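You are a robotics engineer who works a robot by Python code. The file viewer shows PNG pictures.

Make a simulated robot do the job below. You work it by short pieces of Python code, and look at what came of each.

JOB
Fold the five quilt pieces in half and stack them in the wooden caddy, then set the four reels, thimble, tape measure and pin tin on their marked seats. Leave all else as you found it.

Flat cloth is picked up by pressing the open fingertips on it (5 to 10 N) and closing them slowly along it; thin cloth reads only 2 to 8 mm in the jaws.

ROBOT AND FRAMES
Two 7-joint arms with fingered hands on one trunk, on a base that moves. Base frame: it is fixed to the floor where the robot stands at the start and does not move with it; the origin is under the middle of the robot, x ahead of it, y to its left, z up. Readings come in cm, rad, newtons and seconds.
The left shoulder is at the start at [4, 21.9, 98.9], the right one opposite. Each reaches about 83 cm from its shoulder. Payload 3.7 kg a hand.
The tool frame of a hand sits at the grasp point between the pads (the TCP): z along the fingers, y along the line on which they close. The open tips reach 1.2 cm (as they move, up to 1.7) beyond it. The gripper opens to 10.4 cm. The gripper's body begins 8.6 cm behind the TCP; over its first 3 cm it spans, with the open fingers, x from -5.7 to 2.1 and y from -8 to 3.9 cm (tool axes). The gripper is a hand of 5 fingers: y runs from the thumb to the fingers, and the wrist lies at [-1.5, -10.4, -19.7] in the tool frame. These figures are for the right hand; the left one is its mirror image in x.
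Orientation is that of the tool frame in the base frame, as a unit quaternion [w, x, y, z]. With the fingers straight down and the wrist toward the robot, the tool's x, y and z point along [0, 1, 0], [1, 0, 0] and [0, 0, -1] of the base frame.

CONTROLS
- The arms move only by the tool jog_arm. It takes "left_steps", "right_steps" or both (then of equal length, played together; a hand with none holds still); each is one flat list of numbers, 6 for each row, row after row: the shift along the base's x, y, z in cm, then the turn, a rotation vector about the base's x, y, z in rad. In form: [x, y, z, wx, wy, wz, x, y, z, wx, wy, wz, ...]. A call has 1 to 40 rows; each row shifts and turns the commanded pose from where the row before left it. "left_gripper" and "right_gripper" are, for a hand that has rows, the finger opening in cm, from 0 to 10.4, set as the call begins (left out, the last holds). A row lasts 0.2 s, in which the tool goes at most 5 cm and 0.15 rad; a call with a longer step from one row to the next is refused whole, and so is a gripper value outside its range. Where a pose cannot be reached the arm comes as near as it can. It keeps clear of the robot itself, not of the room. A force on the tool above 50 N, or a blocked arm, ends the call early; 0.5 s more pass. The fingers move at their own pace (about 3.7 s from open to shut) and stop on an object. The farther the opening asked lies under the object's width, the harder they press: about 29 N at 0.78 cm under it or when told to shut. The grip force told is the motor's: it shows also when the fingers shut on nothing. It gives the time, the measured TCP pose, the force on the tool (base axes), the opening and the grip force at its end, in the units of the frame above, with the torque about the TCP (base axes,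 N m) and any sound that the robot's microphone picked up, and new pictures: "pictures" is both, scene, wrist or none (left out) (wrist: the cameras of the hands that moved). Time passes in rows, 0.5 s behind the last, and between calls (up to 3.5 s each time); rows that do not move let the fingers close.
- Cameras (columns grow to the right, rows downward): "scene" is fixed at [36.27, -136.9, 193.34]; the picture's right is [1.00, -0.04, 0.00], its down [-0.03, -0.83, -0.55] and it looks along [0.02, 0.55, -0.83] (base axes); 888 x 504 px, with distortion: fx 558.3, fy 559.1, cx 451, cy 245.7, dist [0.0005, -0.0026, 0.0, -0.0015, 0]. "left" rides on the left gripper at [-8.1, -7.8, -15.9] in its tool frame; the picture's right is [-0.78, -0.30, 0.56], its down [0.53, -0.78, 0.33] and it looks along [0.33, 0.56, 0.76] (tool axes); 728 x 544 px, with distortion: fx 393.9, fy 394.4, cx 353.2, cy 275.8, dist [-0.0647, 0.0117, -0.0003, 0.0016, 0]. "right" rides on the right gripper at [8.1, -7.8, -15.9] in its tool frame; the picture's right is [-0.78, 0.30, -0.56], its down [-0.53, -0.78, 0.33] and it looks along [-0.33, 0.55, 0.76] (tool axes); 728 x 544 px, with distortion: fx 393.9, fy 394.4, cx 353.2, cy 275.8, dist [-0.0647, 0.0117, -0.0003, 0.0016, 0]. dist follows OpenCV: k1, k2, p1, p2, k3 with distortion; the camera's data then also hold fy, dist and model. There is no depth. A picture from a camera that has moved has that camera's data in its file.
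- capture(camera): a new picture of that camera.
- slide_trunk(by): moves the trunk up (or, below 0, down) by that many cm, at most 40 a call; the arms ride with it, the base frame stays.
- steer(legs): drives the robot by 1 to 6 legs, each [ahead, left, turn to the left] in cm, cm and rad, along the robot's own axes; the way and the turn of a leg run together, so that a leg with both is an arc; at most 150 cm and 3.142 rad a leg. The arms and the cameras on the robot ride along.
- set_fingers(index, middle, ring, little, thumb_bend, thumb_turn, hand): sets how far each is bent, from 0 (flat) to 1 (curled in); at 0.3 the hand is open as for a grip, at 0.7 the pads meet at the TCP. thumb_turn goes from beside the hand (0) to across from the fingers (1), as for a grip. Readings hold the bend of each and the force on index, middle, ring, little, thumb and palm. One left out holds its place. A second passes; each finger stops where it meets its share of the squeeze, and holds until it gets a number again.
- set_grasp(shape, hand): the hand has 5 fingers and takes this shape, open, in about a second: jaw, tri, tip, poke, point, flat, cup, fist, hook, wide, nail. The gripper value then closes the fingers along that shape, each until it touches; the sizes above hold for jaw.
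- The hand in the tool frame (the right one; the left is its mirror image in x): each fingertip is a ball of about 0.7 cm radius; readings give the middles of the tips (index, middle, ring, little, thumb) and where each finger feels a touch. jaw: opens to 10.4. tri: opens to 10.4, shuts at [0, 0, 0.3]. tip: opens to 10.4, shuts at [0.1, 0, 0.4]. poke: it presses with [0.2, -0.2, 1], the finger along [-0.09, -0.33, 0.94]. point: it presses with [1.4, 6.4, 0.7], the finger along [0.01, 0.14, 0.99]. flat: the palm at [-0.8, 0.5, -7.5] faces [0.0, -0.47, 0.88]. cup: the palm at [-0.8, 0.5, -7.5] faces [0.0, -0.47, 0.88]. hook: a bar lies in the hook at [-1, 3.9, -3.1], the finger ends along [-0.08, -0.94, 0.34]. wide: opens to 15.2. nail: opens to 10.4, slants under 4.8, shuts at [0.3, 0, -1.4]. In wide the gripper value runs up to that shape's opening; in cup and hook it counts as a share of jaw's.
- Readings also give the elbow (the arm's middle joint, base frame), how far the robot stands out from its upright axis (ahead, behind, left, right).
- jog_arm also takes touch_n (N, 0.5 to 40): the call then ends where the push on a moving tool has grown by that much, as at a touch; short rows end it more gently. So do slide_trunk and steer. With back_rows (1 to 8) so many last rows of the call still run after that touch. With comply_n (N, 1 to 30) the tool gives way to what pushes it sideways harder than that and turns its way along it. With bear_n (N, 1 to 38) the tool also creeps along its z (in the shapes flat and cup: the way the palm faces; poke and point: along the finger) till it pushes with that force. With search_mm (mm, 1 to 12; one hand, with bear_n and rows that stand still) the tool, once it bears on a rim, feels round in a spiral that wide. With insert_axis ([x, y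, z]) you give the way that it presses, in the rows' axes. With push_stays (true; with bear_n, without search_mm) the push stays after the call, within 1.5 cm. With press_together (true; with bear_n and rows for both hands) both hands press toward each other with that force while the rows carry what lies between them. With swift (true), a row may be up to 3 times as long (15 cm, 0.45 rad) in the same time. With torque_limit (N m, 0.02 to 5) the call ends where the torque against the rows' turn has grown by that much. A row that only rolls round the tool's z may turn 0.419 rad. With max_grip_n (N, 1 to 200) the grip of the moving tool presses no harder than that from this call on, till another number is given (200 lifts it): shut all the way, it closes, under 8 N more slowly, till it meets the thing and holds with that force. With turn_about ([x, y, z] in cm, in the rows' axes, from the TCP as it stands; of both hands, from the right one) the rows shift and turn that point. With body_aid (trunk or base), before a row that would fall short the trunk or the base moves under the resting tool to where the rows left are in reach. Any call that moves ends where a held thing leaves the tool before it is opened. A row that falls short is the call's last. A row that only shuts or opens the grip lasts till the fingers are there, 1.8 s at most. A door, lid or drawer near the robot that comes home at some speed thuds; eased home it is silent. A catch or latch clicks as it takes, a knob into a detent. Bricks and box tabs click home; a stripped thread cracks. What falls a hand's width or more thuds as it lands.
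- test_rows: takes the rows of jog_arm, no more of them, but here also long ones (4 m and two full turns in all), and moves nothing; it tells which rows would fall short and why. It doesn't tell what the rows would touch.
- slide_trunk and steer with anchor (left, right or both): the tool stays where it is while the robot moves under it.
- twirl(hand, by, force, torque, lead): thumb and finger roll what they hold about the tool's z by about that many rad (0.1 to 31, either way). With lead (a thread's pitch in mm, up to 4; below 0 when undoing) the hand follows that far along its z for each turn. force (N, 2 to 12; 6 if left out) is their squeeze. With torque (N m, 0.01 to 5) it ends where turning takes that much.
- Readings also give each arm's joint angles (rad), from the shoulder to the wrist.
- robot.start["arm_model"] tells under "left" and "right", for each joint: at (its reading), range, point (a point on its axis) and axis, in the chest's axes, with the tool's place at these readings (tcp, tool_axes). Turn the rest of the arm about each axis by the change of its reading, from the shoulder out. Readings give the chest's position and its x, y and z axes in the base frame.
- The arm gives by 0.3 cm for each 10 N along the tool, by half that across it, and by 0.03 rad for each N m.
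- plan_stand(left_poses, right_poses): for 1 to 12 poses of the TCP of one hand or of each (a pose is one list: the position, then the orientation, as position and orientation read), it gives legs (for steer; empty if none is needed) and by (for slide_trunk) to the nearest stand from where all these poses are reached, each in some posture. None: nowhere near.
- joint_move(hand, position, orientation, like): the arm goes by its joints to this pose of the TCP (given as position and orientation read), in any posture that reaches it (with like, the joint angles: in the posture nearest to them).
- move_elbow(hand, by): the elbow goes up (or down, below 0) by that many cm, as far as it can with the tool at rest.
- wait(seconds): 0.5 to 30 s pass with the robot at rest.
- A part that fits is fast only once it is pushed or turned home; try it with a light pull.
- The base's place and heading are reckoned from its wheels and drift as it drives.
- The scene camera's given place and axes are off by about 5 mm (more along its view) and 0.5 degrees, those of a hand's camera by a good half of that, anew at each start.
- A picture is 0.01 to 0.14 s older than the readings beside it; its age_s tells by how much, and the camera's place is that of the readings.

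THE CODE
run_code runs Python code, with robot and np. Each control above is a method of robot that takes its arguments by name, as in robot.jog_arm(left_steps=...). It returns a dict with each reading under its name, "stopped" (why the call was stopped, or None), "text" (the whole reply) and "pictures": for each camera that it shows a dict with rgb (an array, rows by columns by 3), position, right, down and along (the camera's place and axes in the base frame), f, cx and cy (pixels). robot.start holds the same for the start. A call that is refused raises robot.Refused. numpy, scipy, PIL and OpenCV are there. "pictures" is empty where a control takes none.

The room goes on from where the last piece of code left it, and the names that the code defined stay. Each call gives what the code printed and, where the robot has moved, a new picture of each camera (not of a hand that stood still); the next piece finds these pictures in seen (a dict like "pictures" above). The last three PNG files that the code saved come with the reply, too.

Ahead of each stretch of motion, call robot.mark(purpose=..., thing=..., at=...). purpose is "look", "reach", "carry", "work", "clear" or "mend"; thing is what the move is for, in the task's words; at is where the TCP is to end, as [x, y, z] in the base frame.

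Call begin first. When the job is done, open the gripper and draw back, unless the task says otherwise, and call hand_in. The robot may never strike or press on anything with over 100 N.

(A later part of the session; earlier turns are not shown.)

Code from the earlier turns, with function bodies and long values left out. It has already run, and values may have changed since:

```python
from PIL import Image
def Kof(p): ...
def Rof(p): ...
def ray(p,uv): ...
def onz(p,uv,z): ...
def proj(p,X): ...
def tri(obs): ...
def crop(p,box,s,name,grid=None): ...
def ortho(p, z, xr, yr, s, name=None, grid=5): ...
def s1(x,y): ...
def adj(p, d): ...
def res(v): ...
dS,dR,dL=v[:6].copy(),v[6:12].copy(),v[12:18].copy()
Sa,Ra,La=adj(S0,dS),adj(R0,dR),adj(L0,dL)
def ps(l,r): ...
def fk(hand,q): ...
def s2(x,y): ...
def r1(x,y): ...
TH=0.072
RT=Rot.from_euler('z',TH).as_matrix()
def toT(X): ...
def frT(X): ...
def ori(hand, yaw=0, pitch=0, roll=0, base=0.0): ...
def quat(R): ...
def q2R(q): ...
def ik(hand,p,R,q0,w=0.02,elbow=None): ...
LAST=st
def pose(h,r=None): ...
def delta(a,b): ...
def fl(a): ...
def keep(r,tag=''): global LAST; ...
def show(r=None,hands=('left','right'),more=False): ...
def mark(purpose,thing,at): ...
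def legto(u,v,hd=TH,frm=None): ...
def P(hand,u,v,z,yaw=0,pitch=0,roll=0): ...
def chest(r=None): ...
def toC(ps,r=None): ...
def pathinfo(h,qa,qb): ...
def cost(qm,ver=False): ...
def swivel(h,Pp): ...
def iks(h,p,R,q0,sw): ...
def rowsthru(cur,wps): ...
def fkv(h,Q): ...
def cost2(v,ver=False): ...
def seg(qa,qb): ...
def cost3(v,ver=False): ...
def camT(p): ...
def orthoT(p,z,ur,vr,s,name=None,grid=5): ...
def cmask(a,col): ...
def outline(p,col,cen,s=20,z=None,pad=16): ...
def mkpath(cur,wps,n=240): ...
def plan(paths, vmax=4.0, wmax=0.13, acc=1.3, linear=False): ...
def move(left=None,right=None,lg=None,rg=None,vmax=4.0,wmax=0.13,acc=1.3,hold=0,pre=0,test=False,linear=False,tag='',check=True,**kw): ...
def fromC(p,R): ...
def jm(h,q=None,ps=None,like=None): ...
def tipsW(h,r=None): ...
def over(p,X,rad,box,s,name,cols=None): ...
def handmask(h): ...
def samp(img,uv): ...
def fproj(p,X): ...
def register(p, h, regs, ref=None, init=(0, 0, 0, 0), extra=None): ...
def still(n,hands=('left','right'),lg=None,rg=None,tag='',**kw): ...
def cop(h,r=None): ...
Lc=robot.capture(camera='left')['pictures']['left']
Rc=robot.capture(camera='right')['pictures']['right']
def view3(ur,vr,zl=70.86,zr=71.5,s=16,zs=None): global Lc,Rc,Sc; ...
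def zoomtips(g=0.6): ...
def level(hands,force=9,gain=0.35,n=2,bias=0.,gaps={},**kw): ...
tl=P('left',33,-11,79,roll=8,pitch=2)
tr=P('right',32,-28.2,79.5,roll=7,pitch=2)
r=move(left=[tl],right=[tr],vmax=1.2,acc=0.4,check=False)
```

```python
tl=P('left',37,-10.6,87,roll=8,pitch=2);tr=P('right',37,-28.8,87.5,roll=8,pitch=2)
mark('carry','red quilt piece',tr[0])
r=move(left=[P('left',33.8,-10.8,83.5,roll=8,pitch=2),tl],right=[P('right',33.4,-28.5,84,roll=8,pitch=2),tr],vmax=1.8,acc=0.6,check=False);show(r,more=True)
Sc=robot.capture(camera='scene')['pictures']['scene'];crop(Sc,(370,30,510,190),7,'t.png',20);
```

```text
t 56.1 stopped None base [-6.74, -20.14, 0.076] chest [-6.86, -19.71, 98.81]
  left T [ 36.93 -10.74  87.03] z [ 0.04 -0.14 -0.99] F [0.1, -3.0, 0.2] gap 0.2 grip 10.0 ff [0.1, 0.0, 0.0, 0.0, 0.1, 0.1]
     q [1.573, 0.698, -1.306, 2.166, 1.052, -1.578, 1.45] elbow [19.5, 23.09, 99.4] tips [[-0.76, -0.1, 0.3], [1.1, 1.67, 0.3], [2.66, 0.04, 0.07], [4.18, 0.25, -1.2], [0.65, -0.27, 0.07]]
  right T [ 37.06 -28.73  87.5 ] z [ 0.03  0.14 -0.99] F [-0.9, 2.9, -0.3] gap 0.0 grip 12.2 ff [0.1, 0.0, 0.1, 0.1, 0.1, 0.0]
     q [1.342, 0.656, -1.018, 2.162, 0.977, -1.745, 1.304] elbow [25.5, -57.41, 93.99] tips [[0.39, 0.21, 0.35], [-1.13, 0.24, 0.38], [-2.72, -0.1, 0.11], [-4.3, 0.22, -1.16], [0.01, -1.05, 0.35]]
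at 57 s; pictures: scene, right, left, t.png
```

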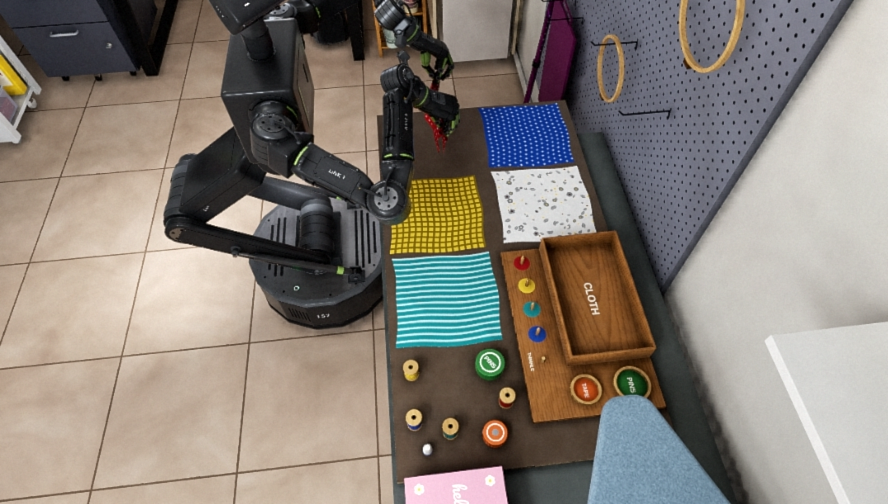

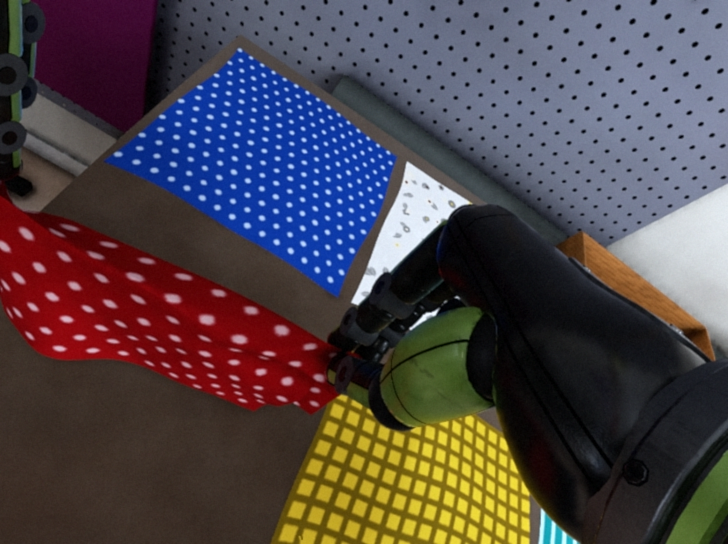

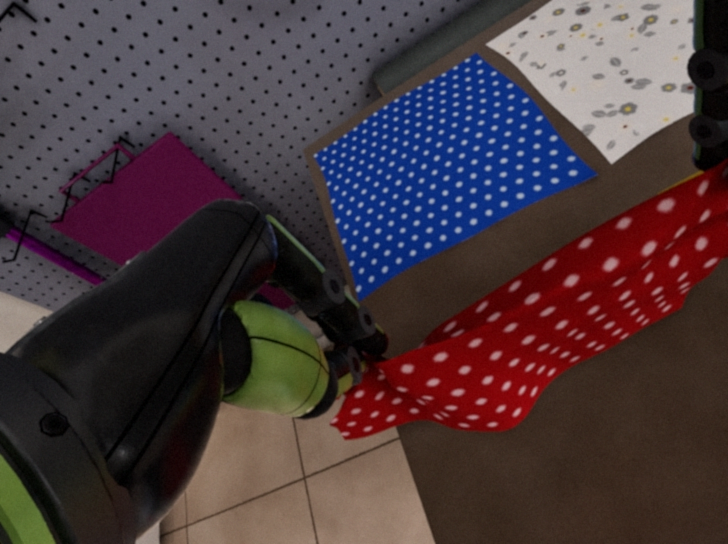

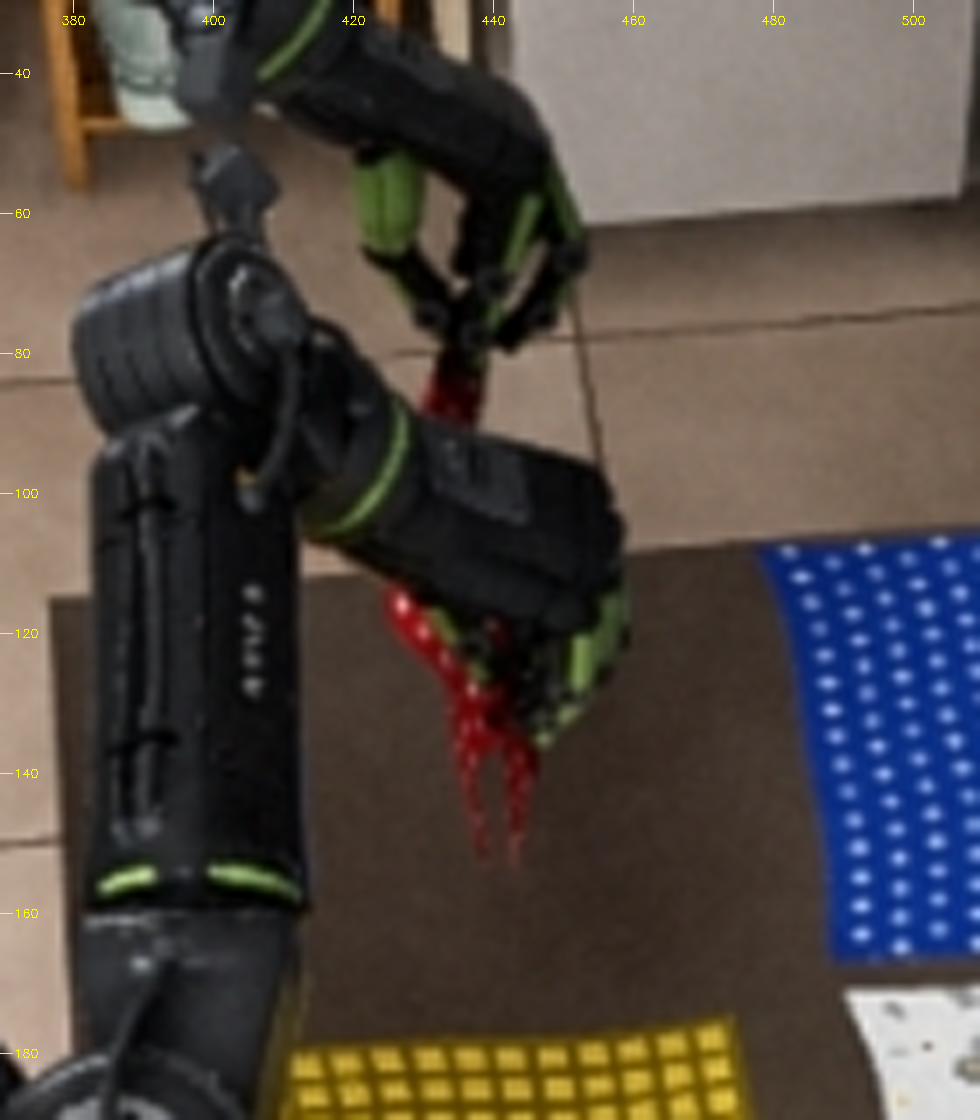

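```python
tl=P('left',52,-10.9,90,roll=8,pitch=15);tr=P('right',52,-28.3,90.5,roll=8,pitch=15)
mark('carry','red quilt piece',frT([54,-87,90]))
r=move(left=[tl],right=[tr],vmax=2.5,acc=0.7);show(r)
def drive(*wps,hd=TH,**kw):
    frm=list(LAST['robot x, y, heading']);legs=[]
    for w in wps:
        h=w[2] if len(w)>2 else hd
        legs.append(legto(w[0],w[1],h,frm));frm=list(frT([w[0],w[1],0])[:2])+[h]
    r=keep(robot.steer(legs=legs,**kw))
    if r['stopped']: print('STOPPED',r['stopped'])
    return r
r=drive((-9.7,-40),(-9.5,-56),(-6,-78.2));show(r,more=True);print(toT(list(r['robot x, y, heading'][:2])+[0]))
```

```text
t 59.1 stopped None base [-6.74, -20.14, 0.076] chest [-6.77, -19.7, 98.76]
  left T [ 51.99 -10.77  89.91] z [ 0.25 -0.14 -0.96] F [-0.4, -1.4, -0.1] gap 0.39 grip 4.5 ff [0.1, 0.1, 0.0, 0.1, 0.0, 0.0]
  right T [ 51.95 -28.32  90.48] z [ 0.26  0.14 -0.96] F [-0.3, 1.1, -0.2] gap 0.0 grip 11.9 ff [0.1, 0.0, 0.0, 0.1, 0.0, 0.1]
t 63.8 stopped None base [-1.68, -76.78, 0.054] chest [-1.23, -76.87, 98.74]
  left T [ 53.54 -69.26  89.92] z [ 0.25 -0.14 -0.96] F [0.0, -1.3, 0.0] gap 0.23 grip 4.9 ff [0.0, 0.1, 0.0, 0.0, 0.0, 0.0]
     q [1.576, 0.581, -1.342, 1.724, 0.838, -1.292, 1.196] elbow [28.0, -37.39, 99.41] tips [[-0.67, -0.09, 0.4], [1.1, 1.67, 0.3], [2.66, 0.04, 0.07], [4.18, 0.25, -1.2], [0.72, -0.33, 0.14]]
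  right T [ 53.25 -86.79  90.42] z [ 0.26  0.14 -0.96] F [-0.2, 1.2, -0.1] gap 0.0 grip 11.6 ff [0.0, 0.1, 0.1, 0.1, 0.0, 0.0]
     q [1.391, 0.545, -1.073, 1.733, 0.737, -1.417, 1.056] elbow [32.3, -111.9, 94.69] tips [[0.39, 0.21, 0.35], [-1.13, 0.24, 0.38], [-2.72, -0.1, 0.11], [-4.3, 0.22, -1.16], [0.01, -1.05, 0.35]]
[ -7.2  -76.46   0.  ]
at 64 s; pictures: scene, right, left
```

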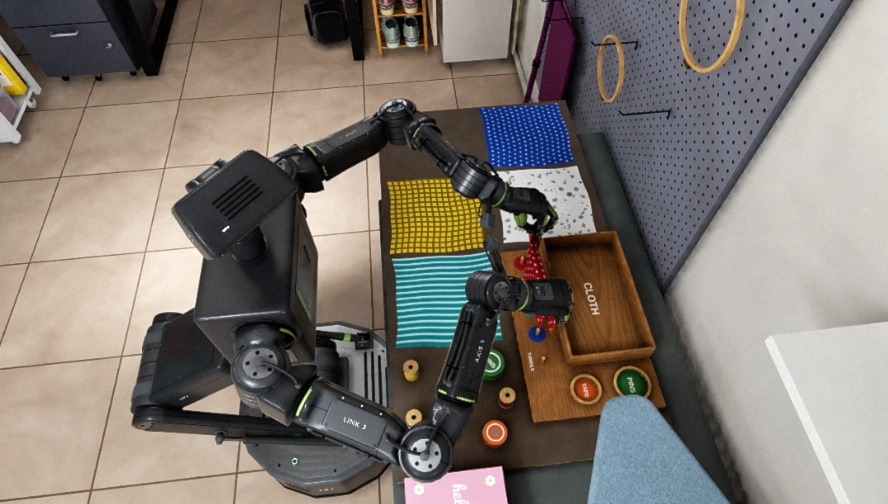

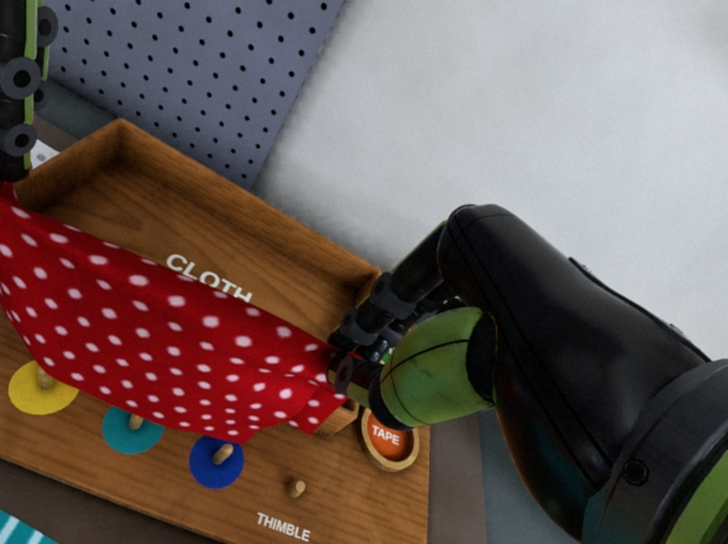

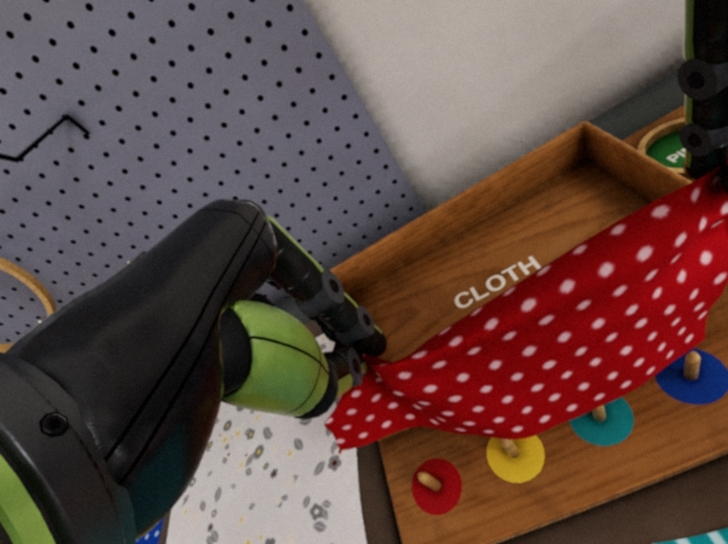

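```python
L3=seen['left'];R3=seen['right'];S3=seen['scene']
a=orthoT(L3,72.15,(45,85),(-108,-55),14);b=orthoT(R3,72.8,(45,85),(-108,-55),14)
c=orthoT(L3,77.1,(45,85),(-108,-55),14);d=orthoT(R3,77.7,(45,85),(-108,-55),14)
Image.fromarray(np.vstack([np.hstack([a,b]),np.hstack([c,d])])).save('o1.png')
print(toT(onz(Sa,[s2(710,217),s2(733,329),s2(759,447),s2(786,570)],72.2)))
print('L',toT(onz(L3,[(436,486),(515,456),(602,420),(694,377)],72.15)),toT(onz(L3,[(587,121)],77.1)))
print('R',toT(onz(R3,[(44,386),(134,427),(216,462)],72.8)),toT(onz(R3,[(120,118)],77.7)))
print('scene shift',toT(onz(adj(S3,dS),[(300,495),(330,497),(360,490),(385,473)],3)))
```

```text
[[ 53.13 -65.77  72.2 ]
 [ 53.09 -72.37  72.2 ]
 [ 53.13 -78.97  72.2 ]
 [ 53.16 -85.5   72.2 ]]
L [[ 52.55 -65.47  72.15]
 [ 52.27 -72.04  72.15]
 [ 52.09 -78.7   72.15]
 [ 52.11 -85.4   72.15]] [ 76.22 -94.12  77.1 ]
R [[ 52.58 -72.09  72.8 ]
 [ 52.4  -78.82  72.8 ]
 [ 52.28 -85.32  72.8 ]] [ 77.39 -61.87  77.7 ]
scene shift [[ -16.61 -101.17    3.  ]
 [  -7.22 -102.81    3.  ]
 [   2.19 -101.81    3.  ]
 [  10.28  -97.59    3.  ]]
at 64 s; pictures: o1.png
```

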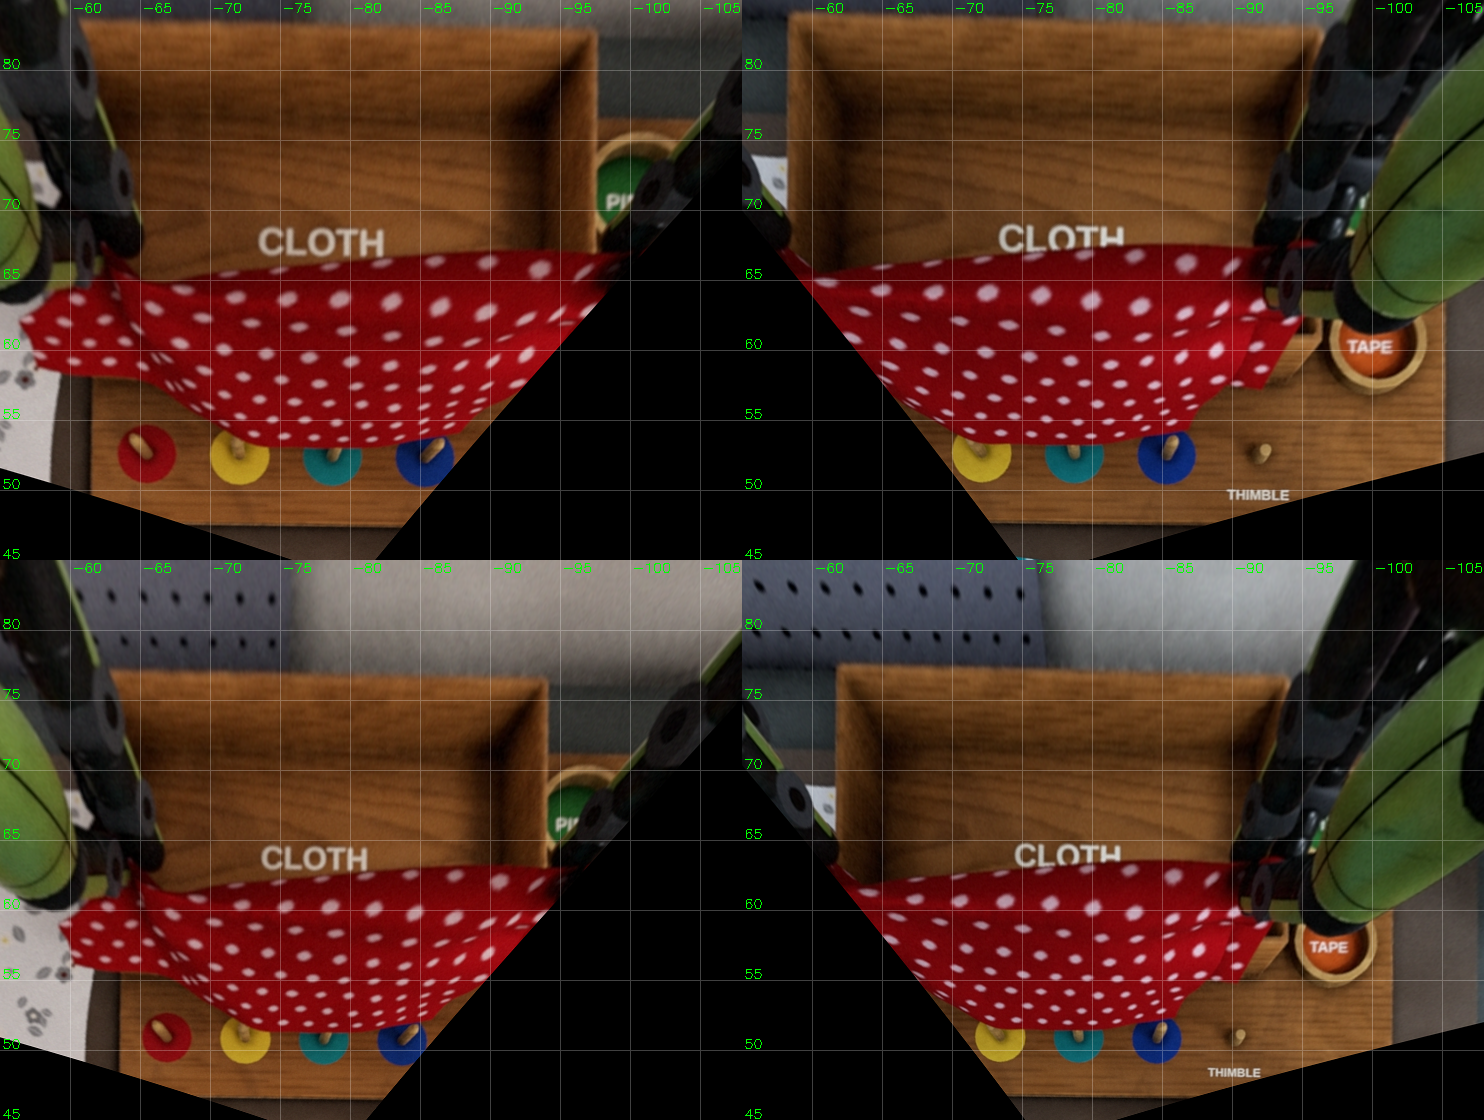

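```python
def two(u,z,pitch,vl=-69.4,vr=-86.6,du=0.2,dz=0.6,roll=8,yaw=0): return P('left',u+du,vl,z,roll=roll,pitch=pitch,yaw=yaw),P('right',u-du,vr,z+dz,roll=roll,pitch=pitch,yaw=yaw)
W=[two(58.5,87.8,17),two(63.5,83,21),two(67.5,78.3,25),two(70.3,75.2,27),two(72.3,73.9,28)]
move(left=[w[0] for w in W],right=[w[1] for w in W],vmax=1.5,test=True)
mark('carry','red quilt piece',W[-1][1][0])
r=move(left=[w[0] for w in W[:3]],right=[w[1] for w in W[:3]],vmax=1.5,acc=0.5);show(r)
```

```text
18 rows: every row is in reach
left fingertips at the last pose, as now bent (base frame): [[77.4, -64.6, 73.6], [78.9, -62.7, 74.3], [77.4, -61.2, 73.6], [76.9, -59.6, 74.5], [77.0, -63.3, 73.5]]
right fingertips at the last pose, as now bent (base frame): [[78.4, -80.5, 74.3], [78.6, -82.1, 74.2], [78.6, -83.8, 74.1], [78.4, -85.5, 75.2], [77.3, -81.1, 73.8]]
t 67.8 stopped None base [-1.67, -76.79, 0.054] chest [-1.14, -76.84, 98.79]
  left T [ 67.79 -69.36  78.22] z [ 0.42 -0.14 -0.9 ] F [-0.2, -0.6, 0.3] gap 0.23 grip 4.4 ff [0.0, 0.0, 0.0, 0.1, 0.1, 0.0]
  right T [ 67.28 -86.57  78.94] z [ 0.42  0.14 -0.9 ] F [-0.2, 0.5, -0.3] gap 0.0 grip 12.5 ff [0.0, 0.0, 0.0, 0.1, 0.1, 0.0]
at 68 s; pictures: scene, right, left
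```

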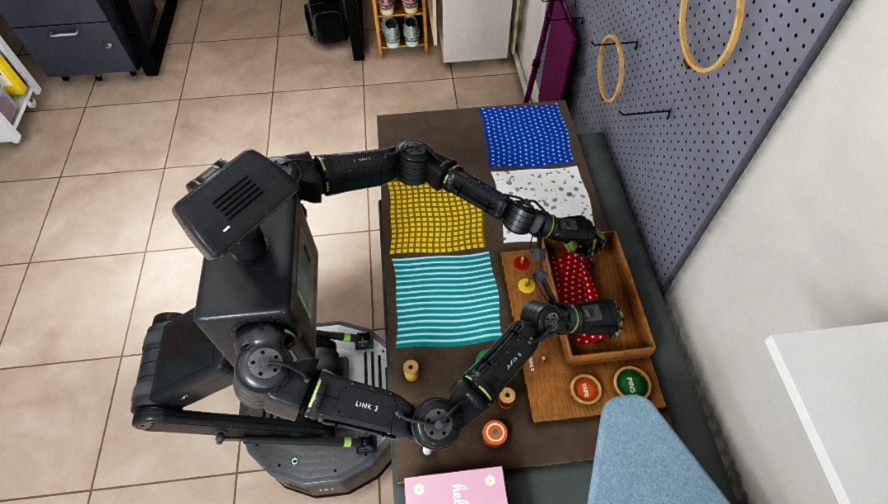

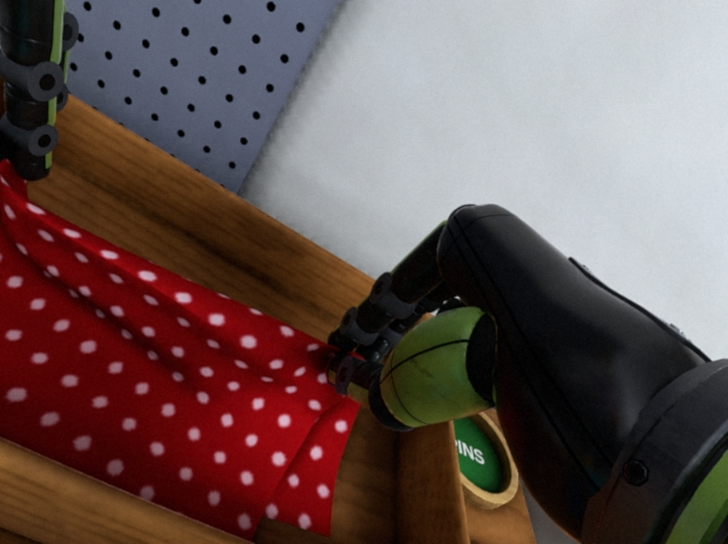

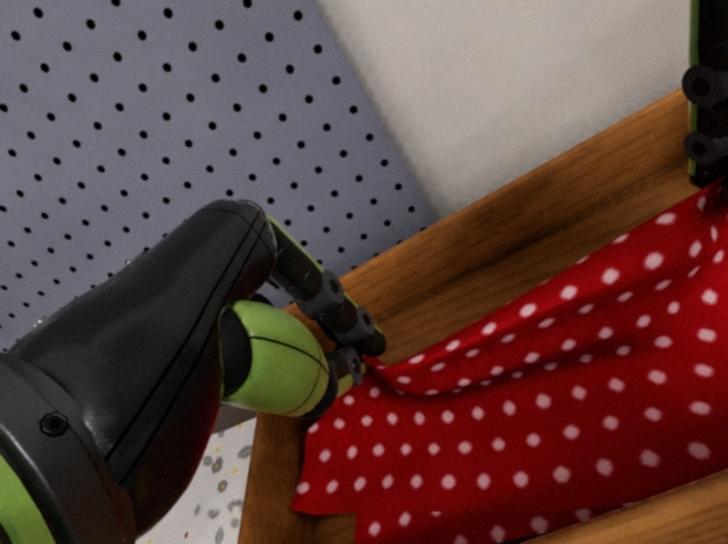

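```python
W=[two(70.6,75.6,27),two(72.6,74.1,28)]
r=move(left=[w[0] for w in W],right=[w[1] for w in W],vmax=0.9,acc=0.45,touch_n=6);show(r)
view3((52,82),(-98,-58),72.3,72.95,14,72.4)
```

```text
t 71.0 stopped None base [-1.68, -76.79, 0.054] chest [-1.2, -76.85, 98.79]
  left T [ 72.76 -69.42  74.21] z [ 0.47 -0.14 -0.87] F [-0.6, -0.5, 1.2] gap 0.23 grip 4.5 ff [0.1, 0.0, 0.0, 0.1, 0.0, 0.0]
  right T [ 72.46 -86.54  74.91] z [ 0.47  0.14 -0.87] F [-1.3, 0.0, 3.4] gap 0.0 grip 11.7 ff [0.0, 0.0, 0.0, 0.0, 0.0, 0.0]
at 71 s; pictures: scene, right, left, o1.png
```

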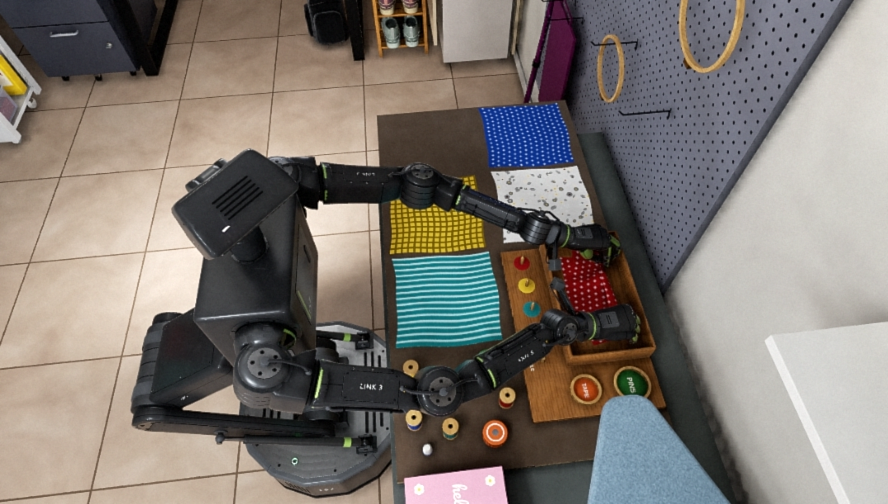

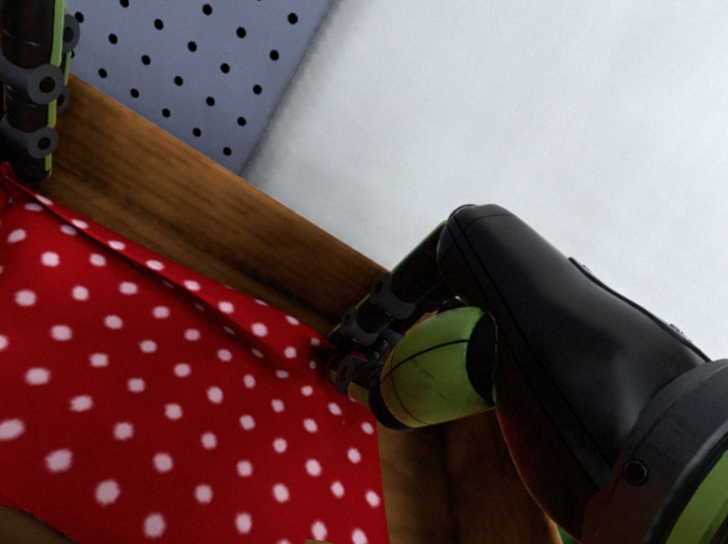

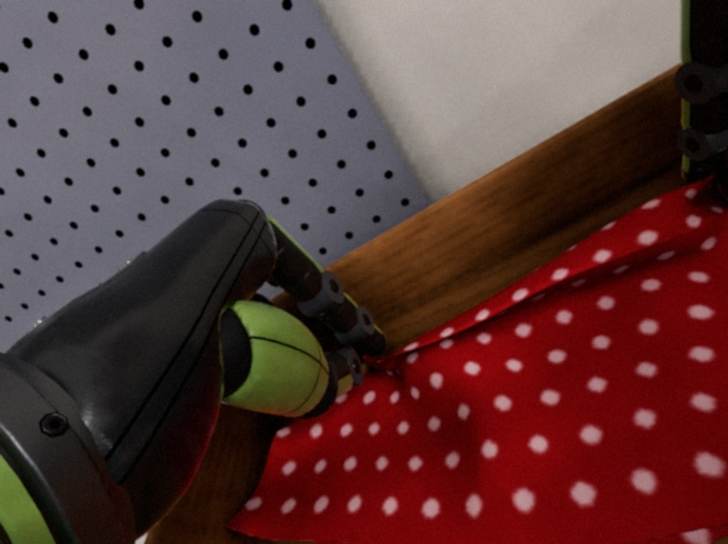

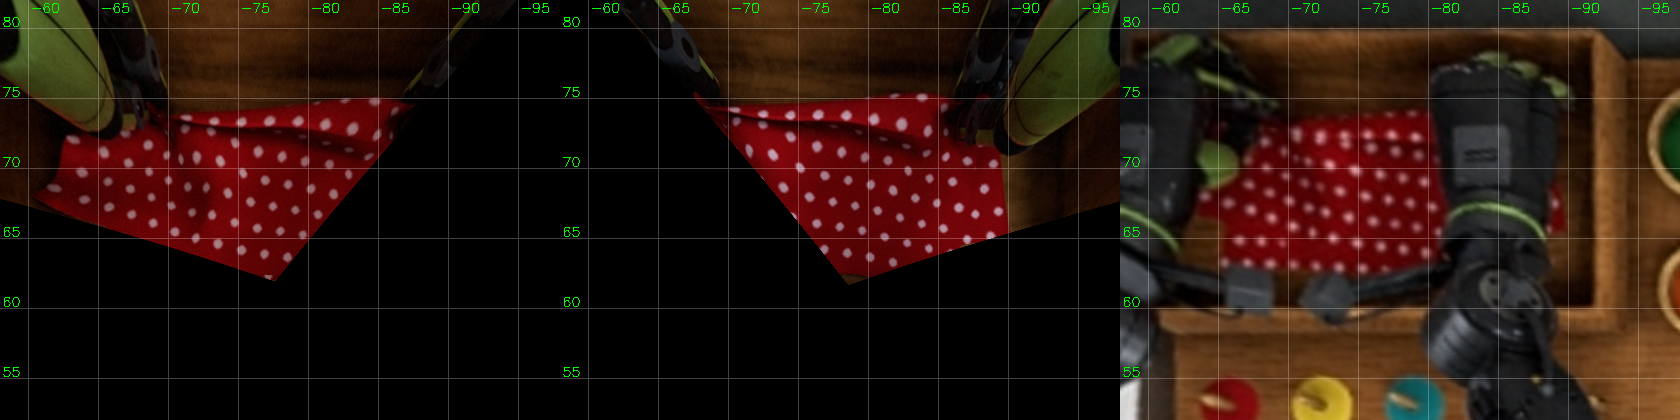

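```python
W=[two(72.8,74.9,28)]
mark('clear','red quilt piece',two(60,88,10)[1][0])
r=move(left=[w[0] for w in W],right=[w[1] for w in W],vmax=1,acc=1,lg=3,rg=3,hold=5,check=False);show(r,more=True)
W=[two(71,81,22),two(62,88,8)]
r=move(left=[w[0] for w in W],right=[w[1] for w in W],vmax=3,acc=0.8);show(r)
view3((52,82),(-98,-58),72.3,72.95,14,72.4)
```

```text
t 72.5 stopped None base [-1.67, -76.79, 0.054] chest [-1.13, -76.86, 98.79]
  left T [ 73.01 -69.35  74.87] z [ 0.47 -0.14 -0.87] F [-1.0, -0.6, -0.1] gap 3.08 grip 0.1 ff [0.1, 0.8, 0.0, 0.0, 0.0, 0.0]
     q [1.319, 0.143, -1.401, 0.644, 0.469, -0.483, 1.084] elbow [31.91, -50.49, 91.3] tips [[-0.63, 2.22, 0.42], [1.12, 2.26, 0.42], [2.86, 2.31, 0.06], [4.32, 2.59, -1.2], [0.01, -2.29, 0.26]]
  right T [ 72.61 -86.65  75.31] z [ 0.46  0.14 -0.87] F [-0.1, -0.4, 1.0] gap 2.92 grip 0.1 ff [0.0, 0.1, 0.0, 0.1, 0.1, 0.1]
     q [1.253, 0.148, -1.164, 0.667, 0.452, -0.499, 0.859] elbow [34.21, -99.7, 89.7] tips [[0.61, 2.15, 0.28], [-1.03, 2.16, 0.46], [-2.65, 2.2, 0.06], [-4.24, 2.51, -1.23], [-0.01, -2.36, 0.28]]
t 75.3 stopped None base [-1.67, -76.79, 0.054] chest [-1.15, -76.87, 98.75]
  left T [ 62.25 -69.45  88.01] z [ 0.14 -0.14 -0.98] F [-0.1, -0.1, 0.1] gap 3.08 grip 0.0 ff [0.0, 0.0, 0.0, 0.1, 0.0, 0.0]
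  right T [ 61.68 -86.66  88.57] z [ 0.14  0.14 -0.98] F [0.4, 0.3, -0.5] gap 2.96 grip 0.0 ff [0.0, 0.2, 0.0, 0.0, 0.0, 0.0]
at 75 s; pictures: scene, right, left, o1.png
```

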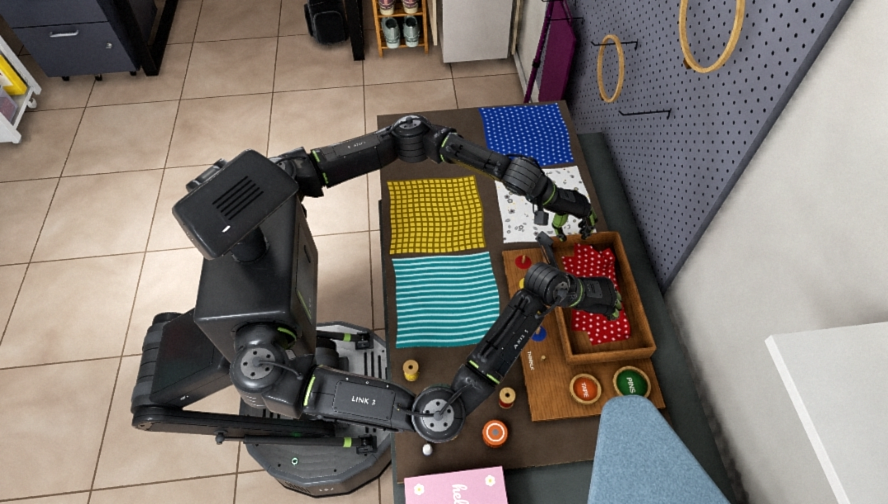

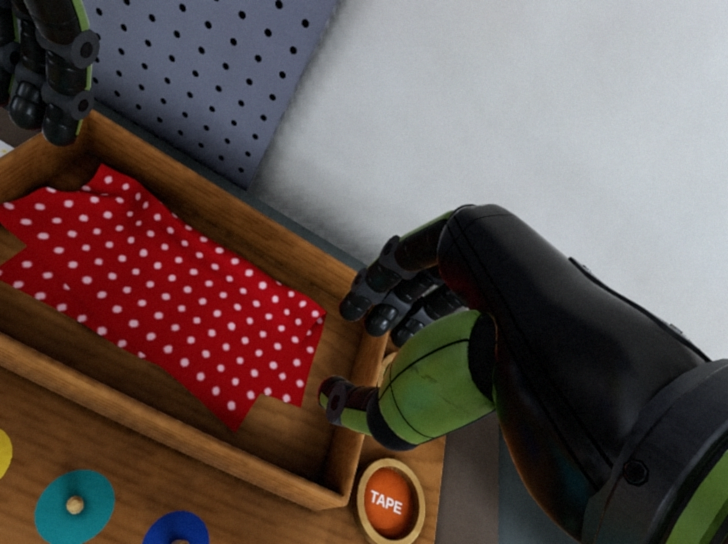

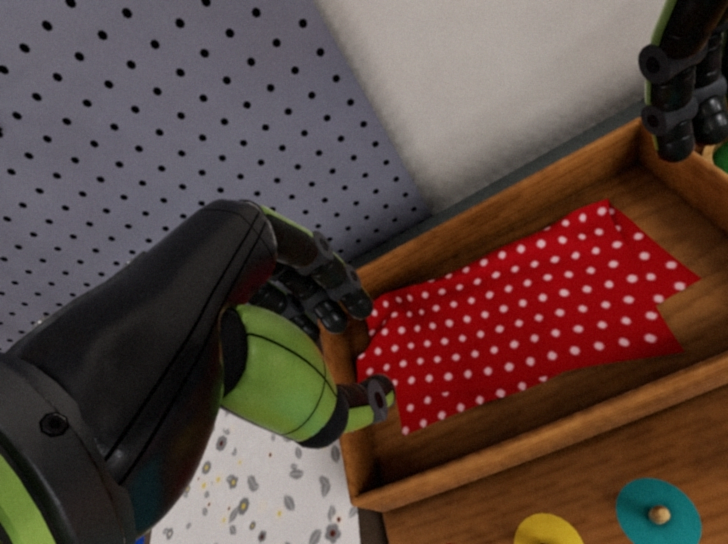

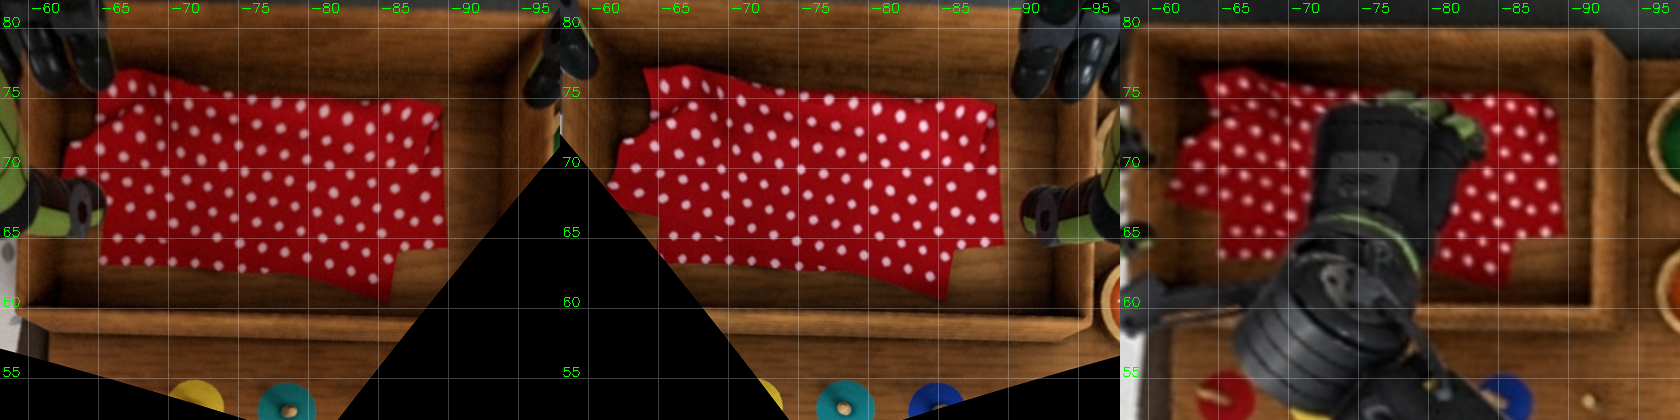

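```python
print('L corners top-right,bottom-right,bottom-left',toT(onz(Lc,[(683,350),(700,279),(402,436)],72.3)))
print('R corners top-right,bottom-right,top-left,bottom-left',toT(onz(Rc,[(232,432),(302,406),(-2,214),(-4,276)],72.95)))
print('L rim',toT(onz(Lc,[(353,498),(641,117)],77.1)));print('R rim',toT(onz(Rc,[(347,504),(91,108)],77.7)))
a=orthoT(Lc,77.1,(54,82),(-98,-58),20);b=orthoT(Rc,77.7,(54,82),(-98,-58),20)
c=orthoT(Lc,72.3,(54,82),(-98,-58),20);d=orthoT(Rc,72.95,(54,82),(-98,-58),20)
Image.fromarray((255*(np.vstack([np.hstack([a,b]),np.hstack([c,d])])/255.)**0.7).astype('u1')).save('o1.png')
```

```text
L corners top-right,bottom-right,bottom-left [[ 60.48 -85.76  72.3 ]
 [ 64.35 -89.94  72.3 ]
 [ 63.09 -64.93  72.3 ]]
R corners top-right,bottom-right,top-left,bottom-left [[ 60.49 -85.31  72.95]
 [ 64.67 -89.87  72.95]
 [ 67.71 -61.81  72.95]
 [ 63.36 -65.23  72.95]]
L rim [[ 58.85 -61.79  77.1 ]
 [ 76.51 -94.1   77.1 ]]
R rim [[ 57.79 -93.67  77.7 ]
 [ 77.96 -62.24  77.7 ]]
at 75 s; pictures: o1.png
```

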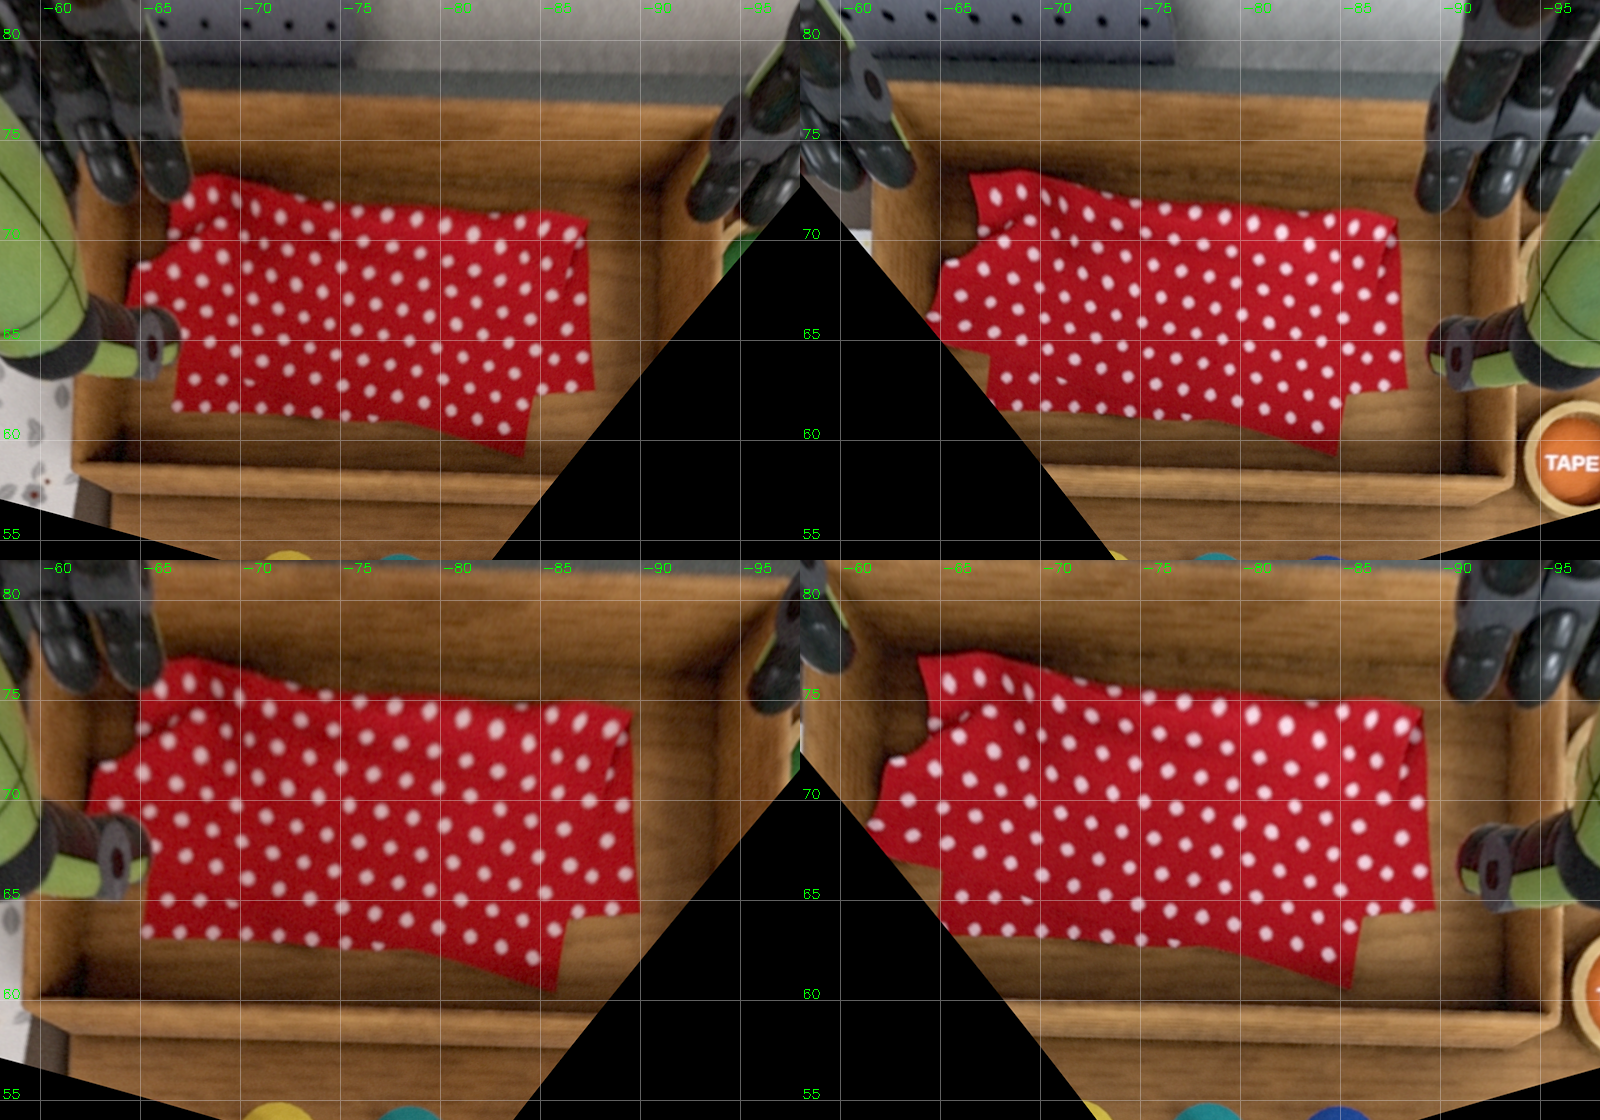

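```python
mark('mend','red quilt piece',frT([67,-84.3,74]))
for h in('left','right'):
    r=keep(robot.set_grasp(shape='poke',hand=h));print(h,r[h+'_fingertips'])
def tipP(h,u,v,z,tip=(0.2,-0.2,1),**k):
    p,R=P(h,u,v,z,**k);t=np.array(tip,float)*([-1,1,1] if h=='left' else 1);return p-R@t,R
KL=dict(pitch=15,roll=10);KR=dict(pitch=12,roll=10)
a0=np.array([69.7,-67.2]);b0=np.array([66.3,-84.0])
tl=tipP('left',*a0,73.6,**KL);tr=tipP('right',*b0,74.2,**KR)
for h,t in(('left',tl),('right',tr)): print(toT(t[0]+np.array(LAST[h+'_fingertips'])@t[1].T))
move(left=[tipP('left',68.5,-67.6,79,**KL),tl],right=[tipP('right',65.5,-84.6,79.6,**KR),tr],test=True);
```

```text
left [[-0.21, 0.36, 0.39], [0.86, -0.4, -4.21], [2.47, -0.82, -5.24], [3.65, -0.84, -5.68], [-1.13, 0.07, -3.95]]
right [[0.19, 0.53, 0.43], [-0.93, -0.39, -4.21], [-2.5, -0.77, -5.08], [-3.82, -0.87, -5.56], [1.06, -0.01, -3.78]]
[[ 69.77 -67.11  74.38]
 [ 68.14 -65.12  78.86]
 [ 67.72 -63.41  79.16]
 [ 67.32 -62.13  79.56]
 [ 68.26 -66.72  78.48]]
[[ 66.9  -84.11  74.9 ]
 [ 65.09 -86.02  78.99]
 [ 64.6  -87.71  79.48]
 [ 64.45 -89.1   79.7 ]
 [ 65.48 -83.98  78.99]]
7 rows: every row is in reach
left fingertips at the last pose, as now bent (base frame): [[74.4, -61.9, 74.3], [72.6, -60.0, 78.8], [72.0, -58.4, 79.2], [71.6, -57.1, 79.6], [72.9, -61.6, 78.5]]
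right fingertips at the last pose, as now bent (base frame): [[72.8, -79.1, 75.0], [71.1, -81.1, 79.0], [70.7, -82.8, 79.5], [70.7, -84.2, 79.8], [71.4, -79.1, 79.0]]
at 79 s; pictures: scene, right, left
```

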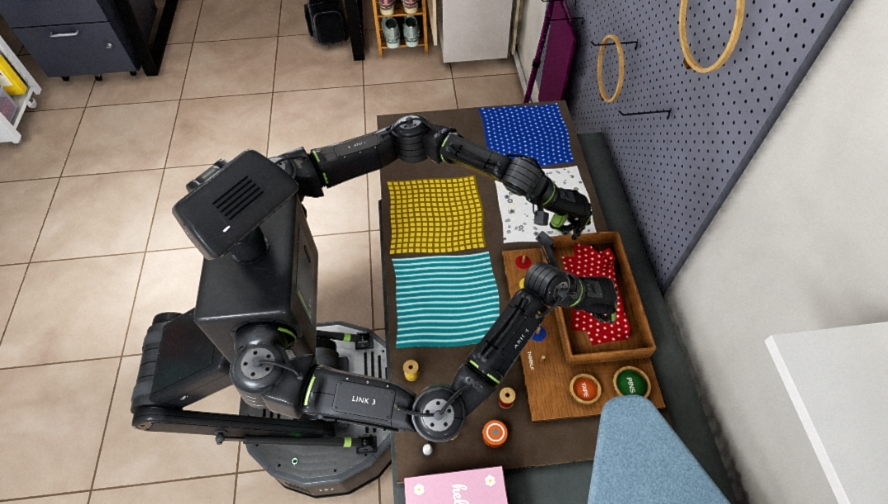

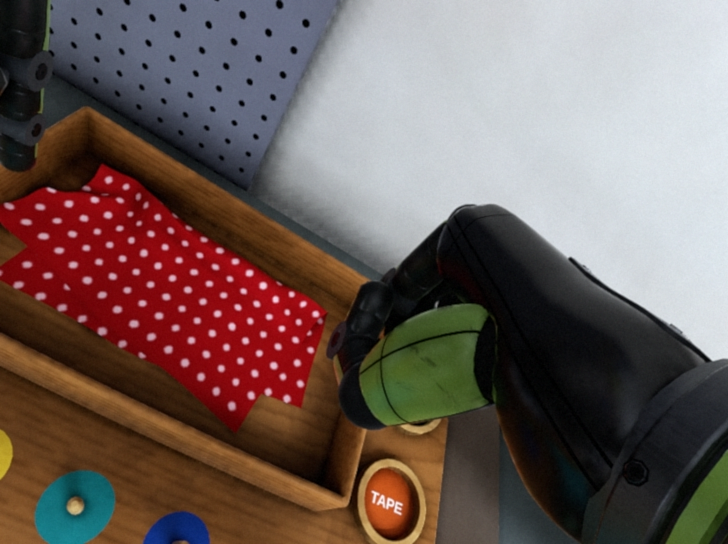

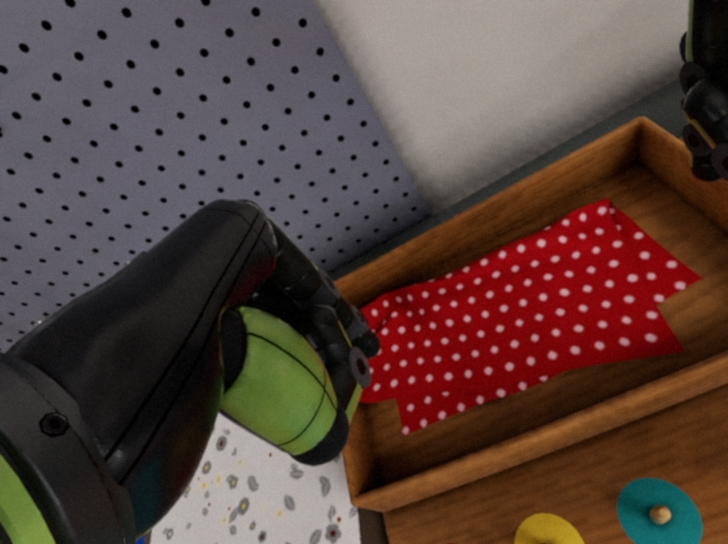

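```python
TIP=(0.2,0.3,1.1)
a0=np.array([69.4,-68.9]);b0=np.array([66.0,-84.2])
tl=tipP('left',*a0,73.2,TIP,**KL);tr=tipP('right',*b0,73.85,TIP,**KR)
r=move(left=[tipP('left',68.5,-69,78.5,TIP,**KL),tl],right=[tipP('right',65.5,-84.8,79.1,TIP,**KR),tr],vmax=2,acc=0.6);show(r)
r=still(4,bear_n=3.5);show(r)
for h in('left','right'):
    p,R=pose(h);print(toT(p+R@(np.array(TIP)*([-1,1,1] if h=='left' else 1))),cop(h),r.get(h+'_touch'))
```

```text
t 81.2 stopped None base [-1.67, -76.79, 0.054] chest [-1.12, -76.85, 98.76]
  left T [ 68.85 -68.44  74.11] z [ 0.25 -0.18 -0.95] F [-0.5, -0.1, 0.2] gap 0.0 grip 0.2 ff [0.1, 0.1, 0.0, 0.1, 0.0, 0.0]
  right T [ 65.57 -84.56  74.79] z [ 0.21  0.18 -0.96] F [0.0, -0.2, -0.2] gap 0.0 grip 0.0 ff [0.0, 0.0, 0.1, 0.0, 0.0, 0.0]
t 82.4 stopped None base [-1.67, -76.79, 0.054] chest [-1.13, -76.85, 98.76]
  left T [ 68.77 -68.53  73.53] z [ 0.25 -0.18 -0.95] F [-0.3, -0.1, 0.3] gap 0.0 grip 0.0 ff [0.1, 0.0, 0.0, 0.0, 0.0, 0.0]
  right T [ 65.49 -84.51  74.18] z [ 0.2   0.18 -0.96] F [-0.2, 0.2, 0.1] gap 0.0 grip 0.1 ff [0.0, 0.1, 0.1, 0.0, 0.1, 0.0]
[ 69.32 -68.92  72.59] [5.03 6.72] None
[ 66.   -84.12  73.22] [  0.06 -32.49] None
at 82 s; pictures: scene, right, left
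```

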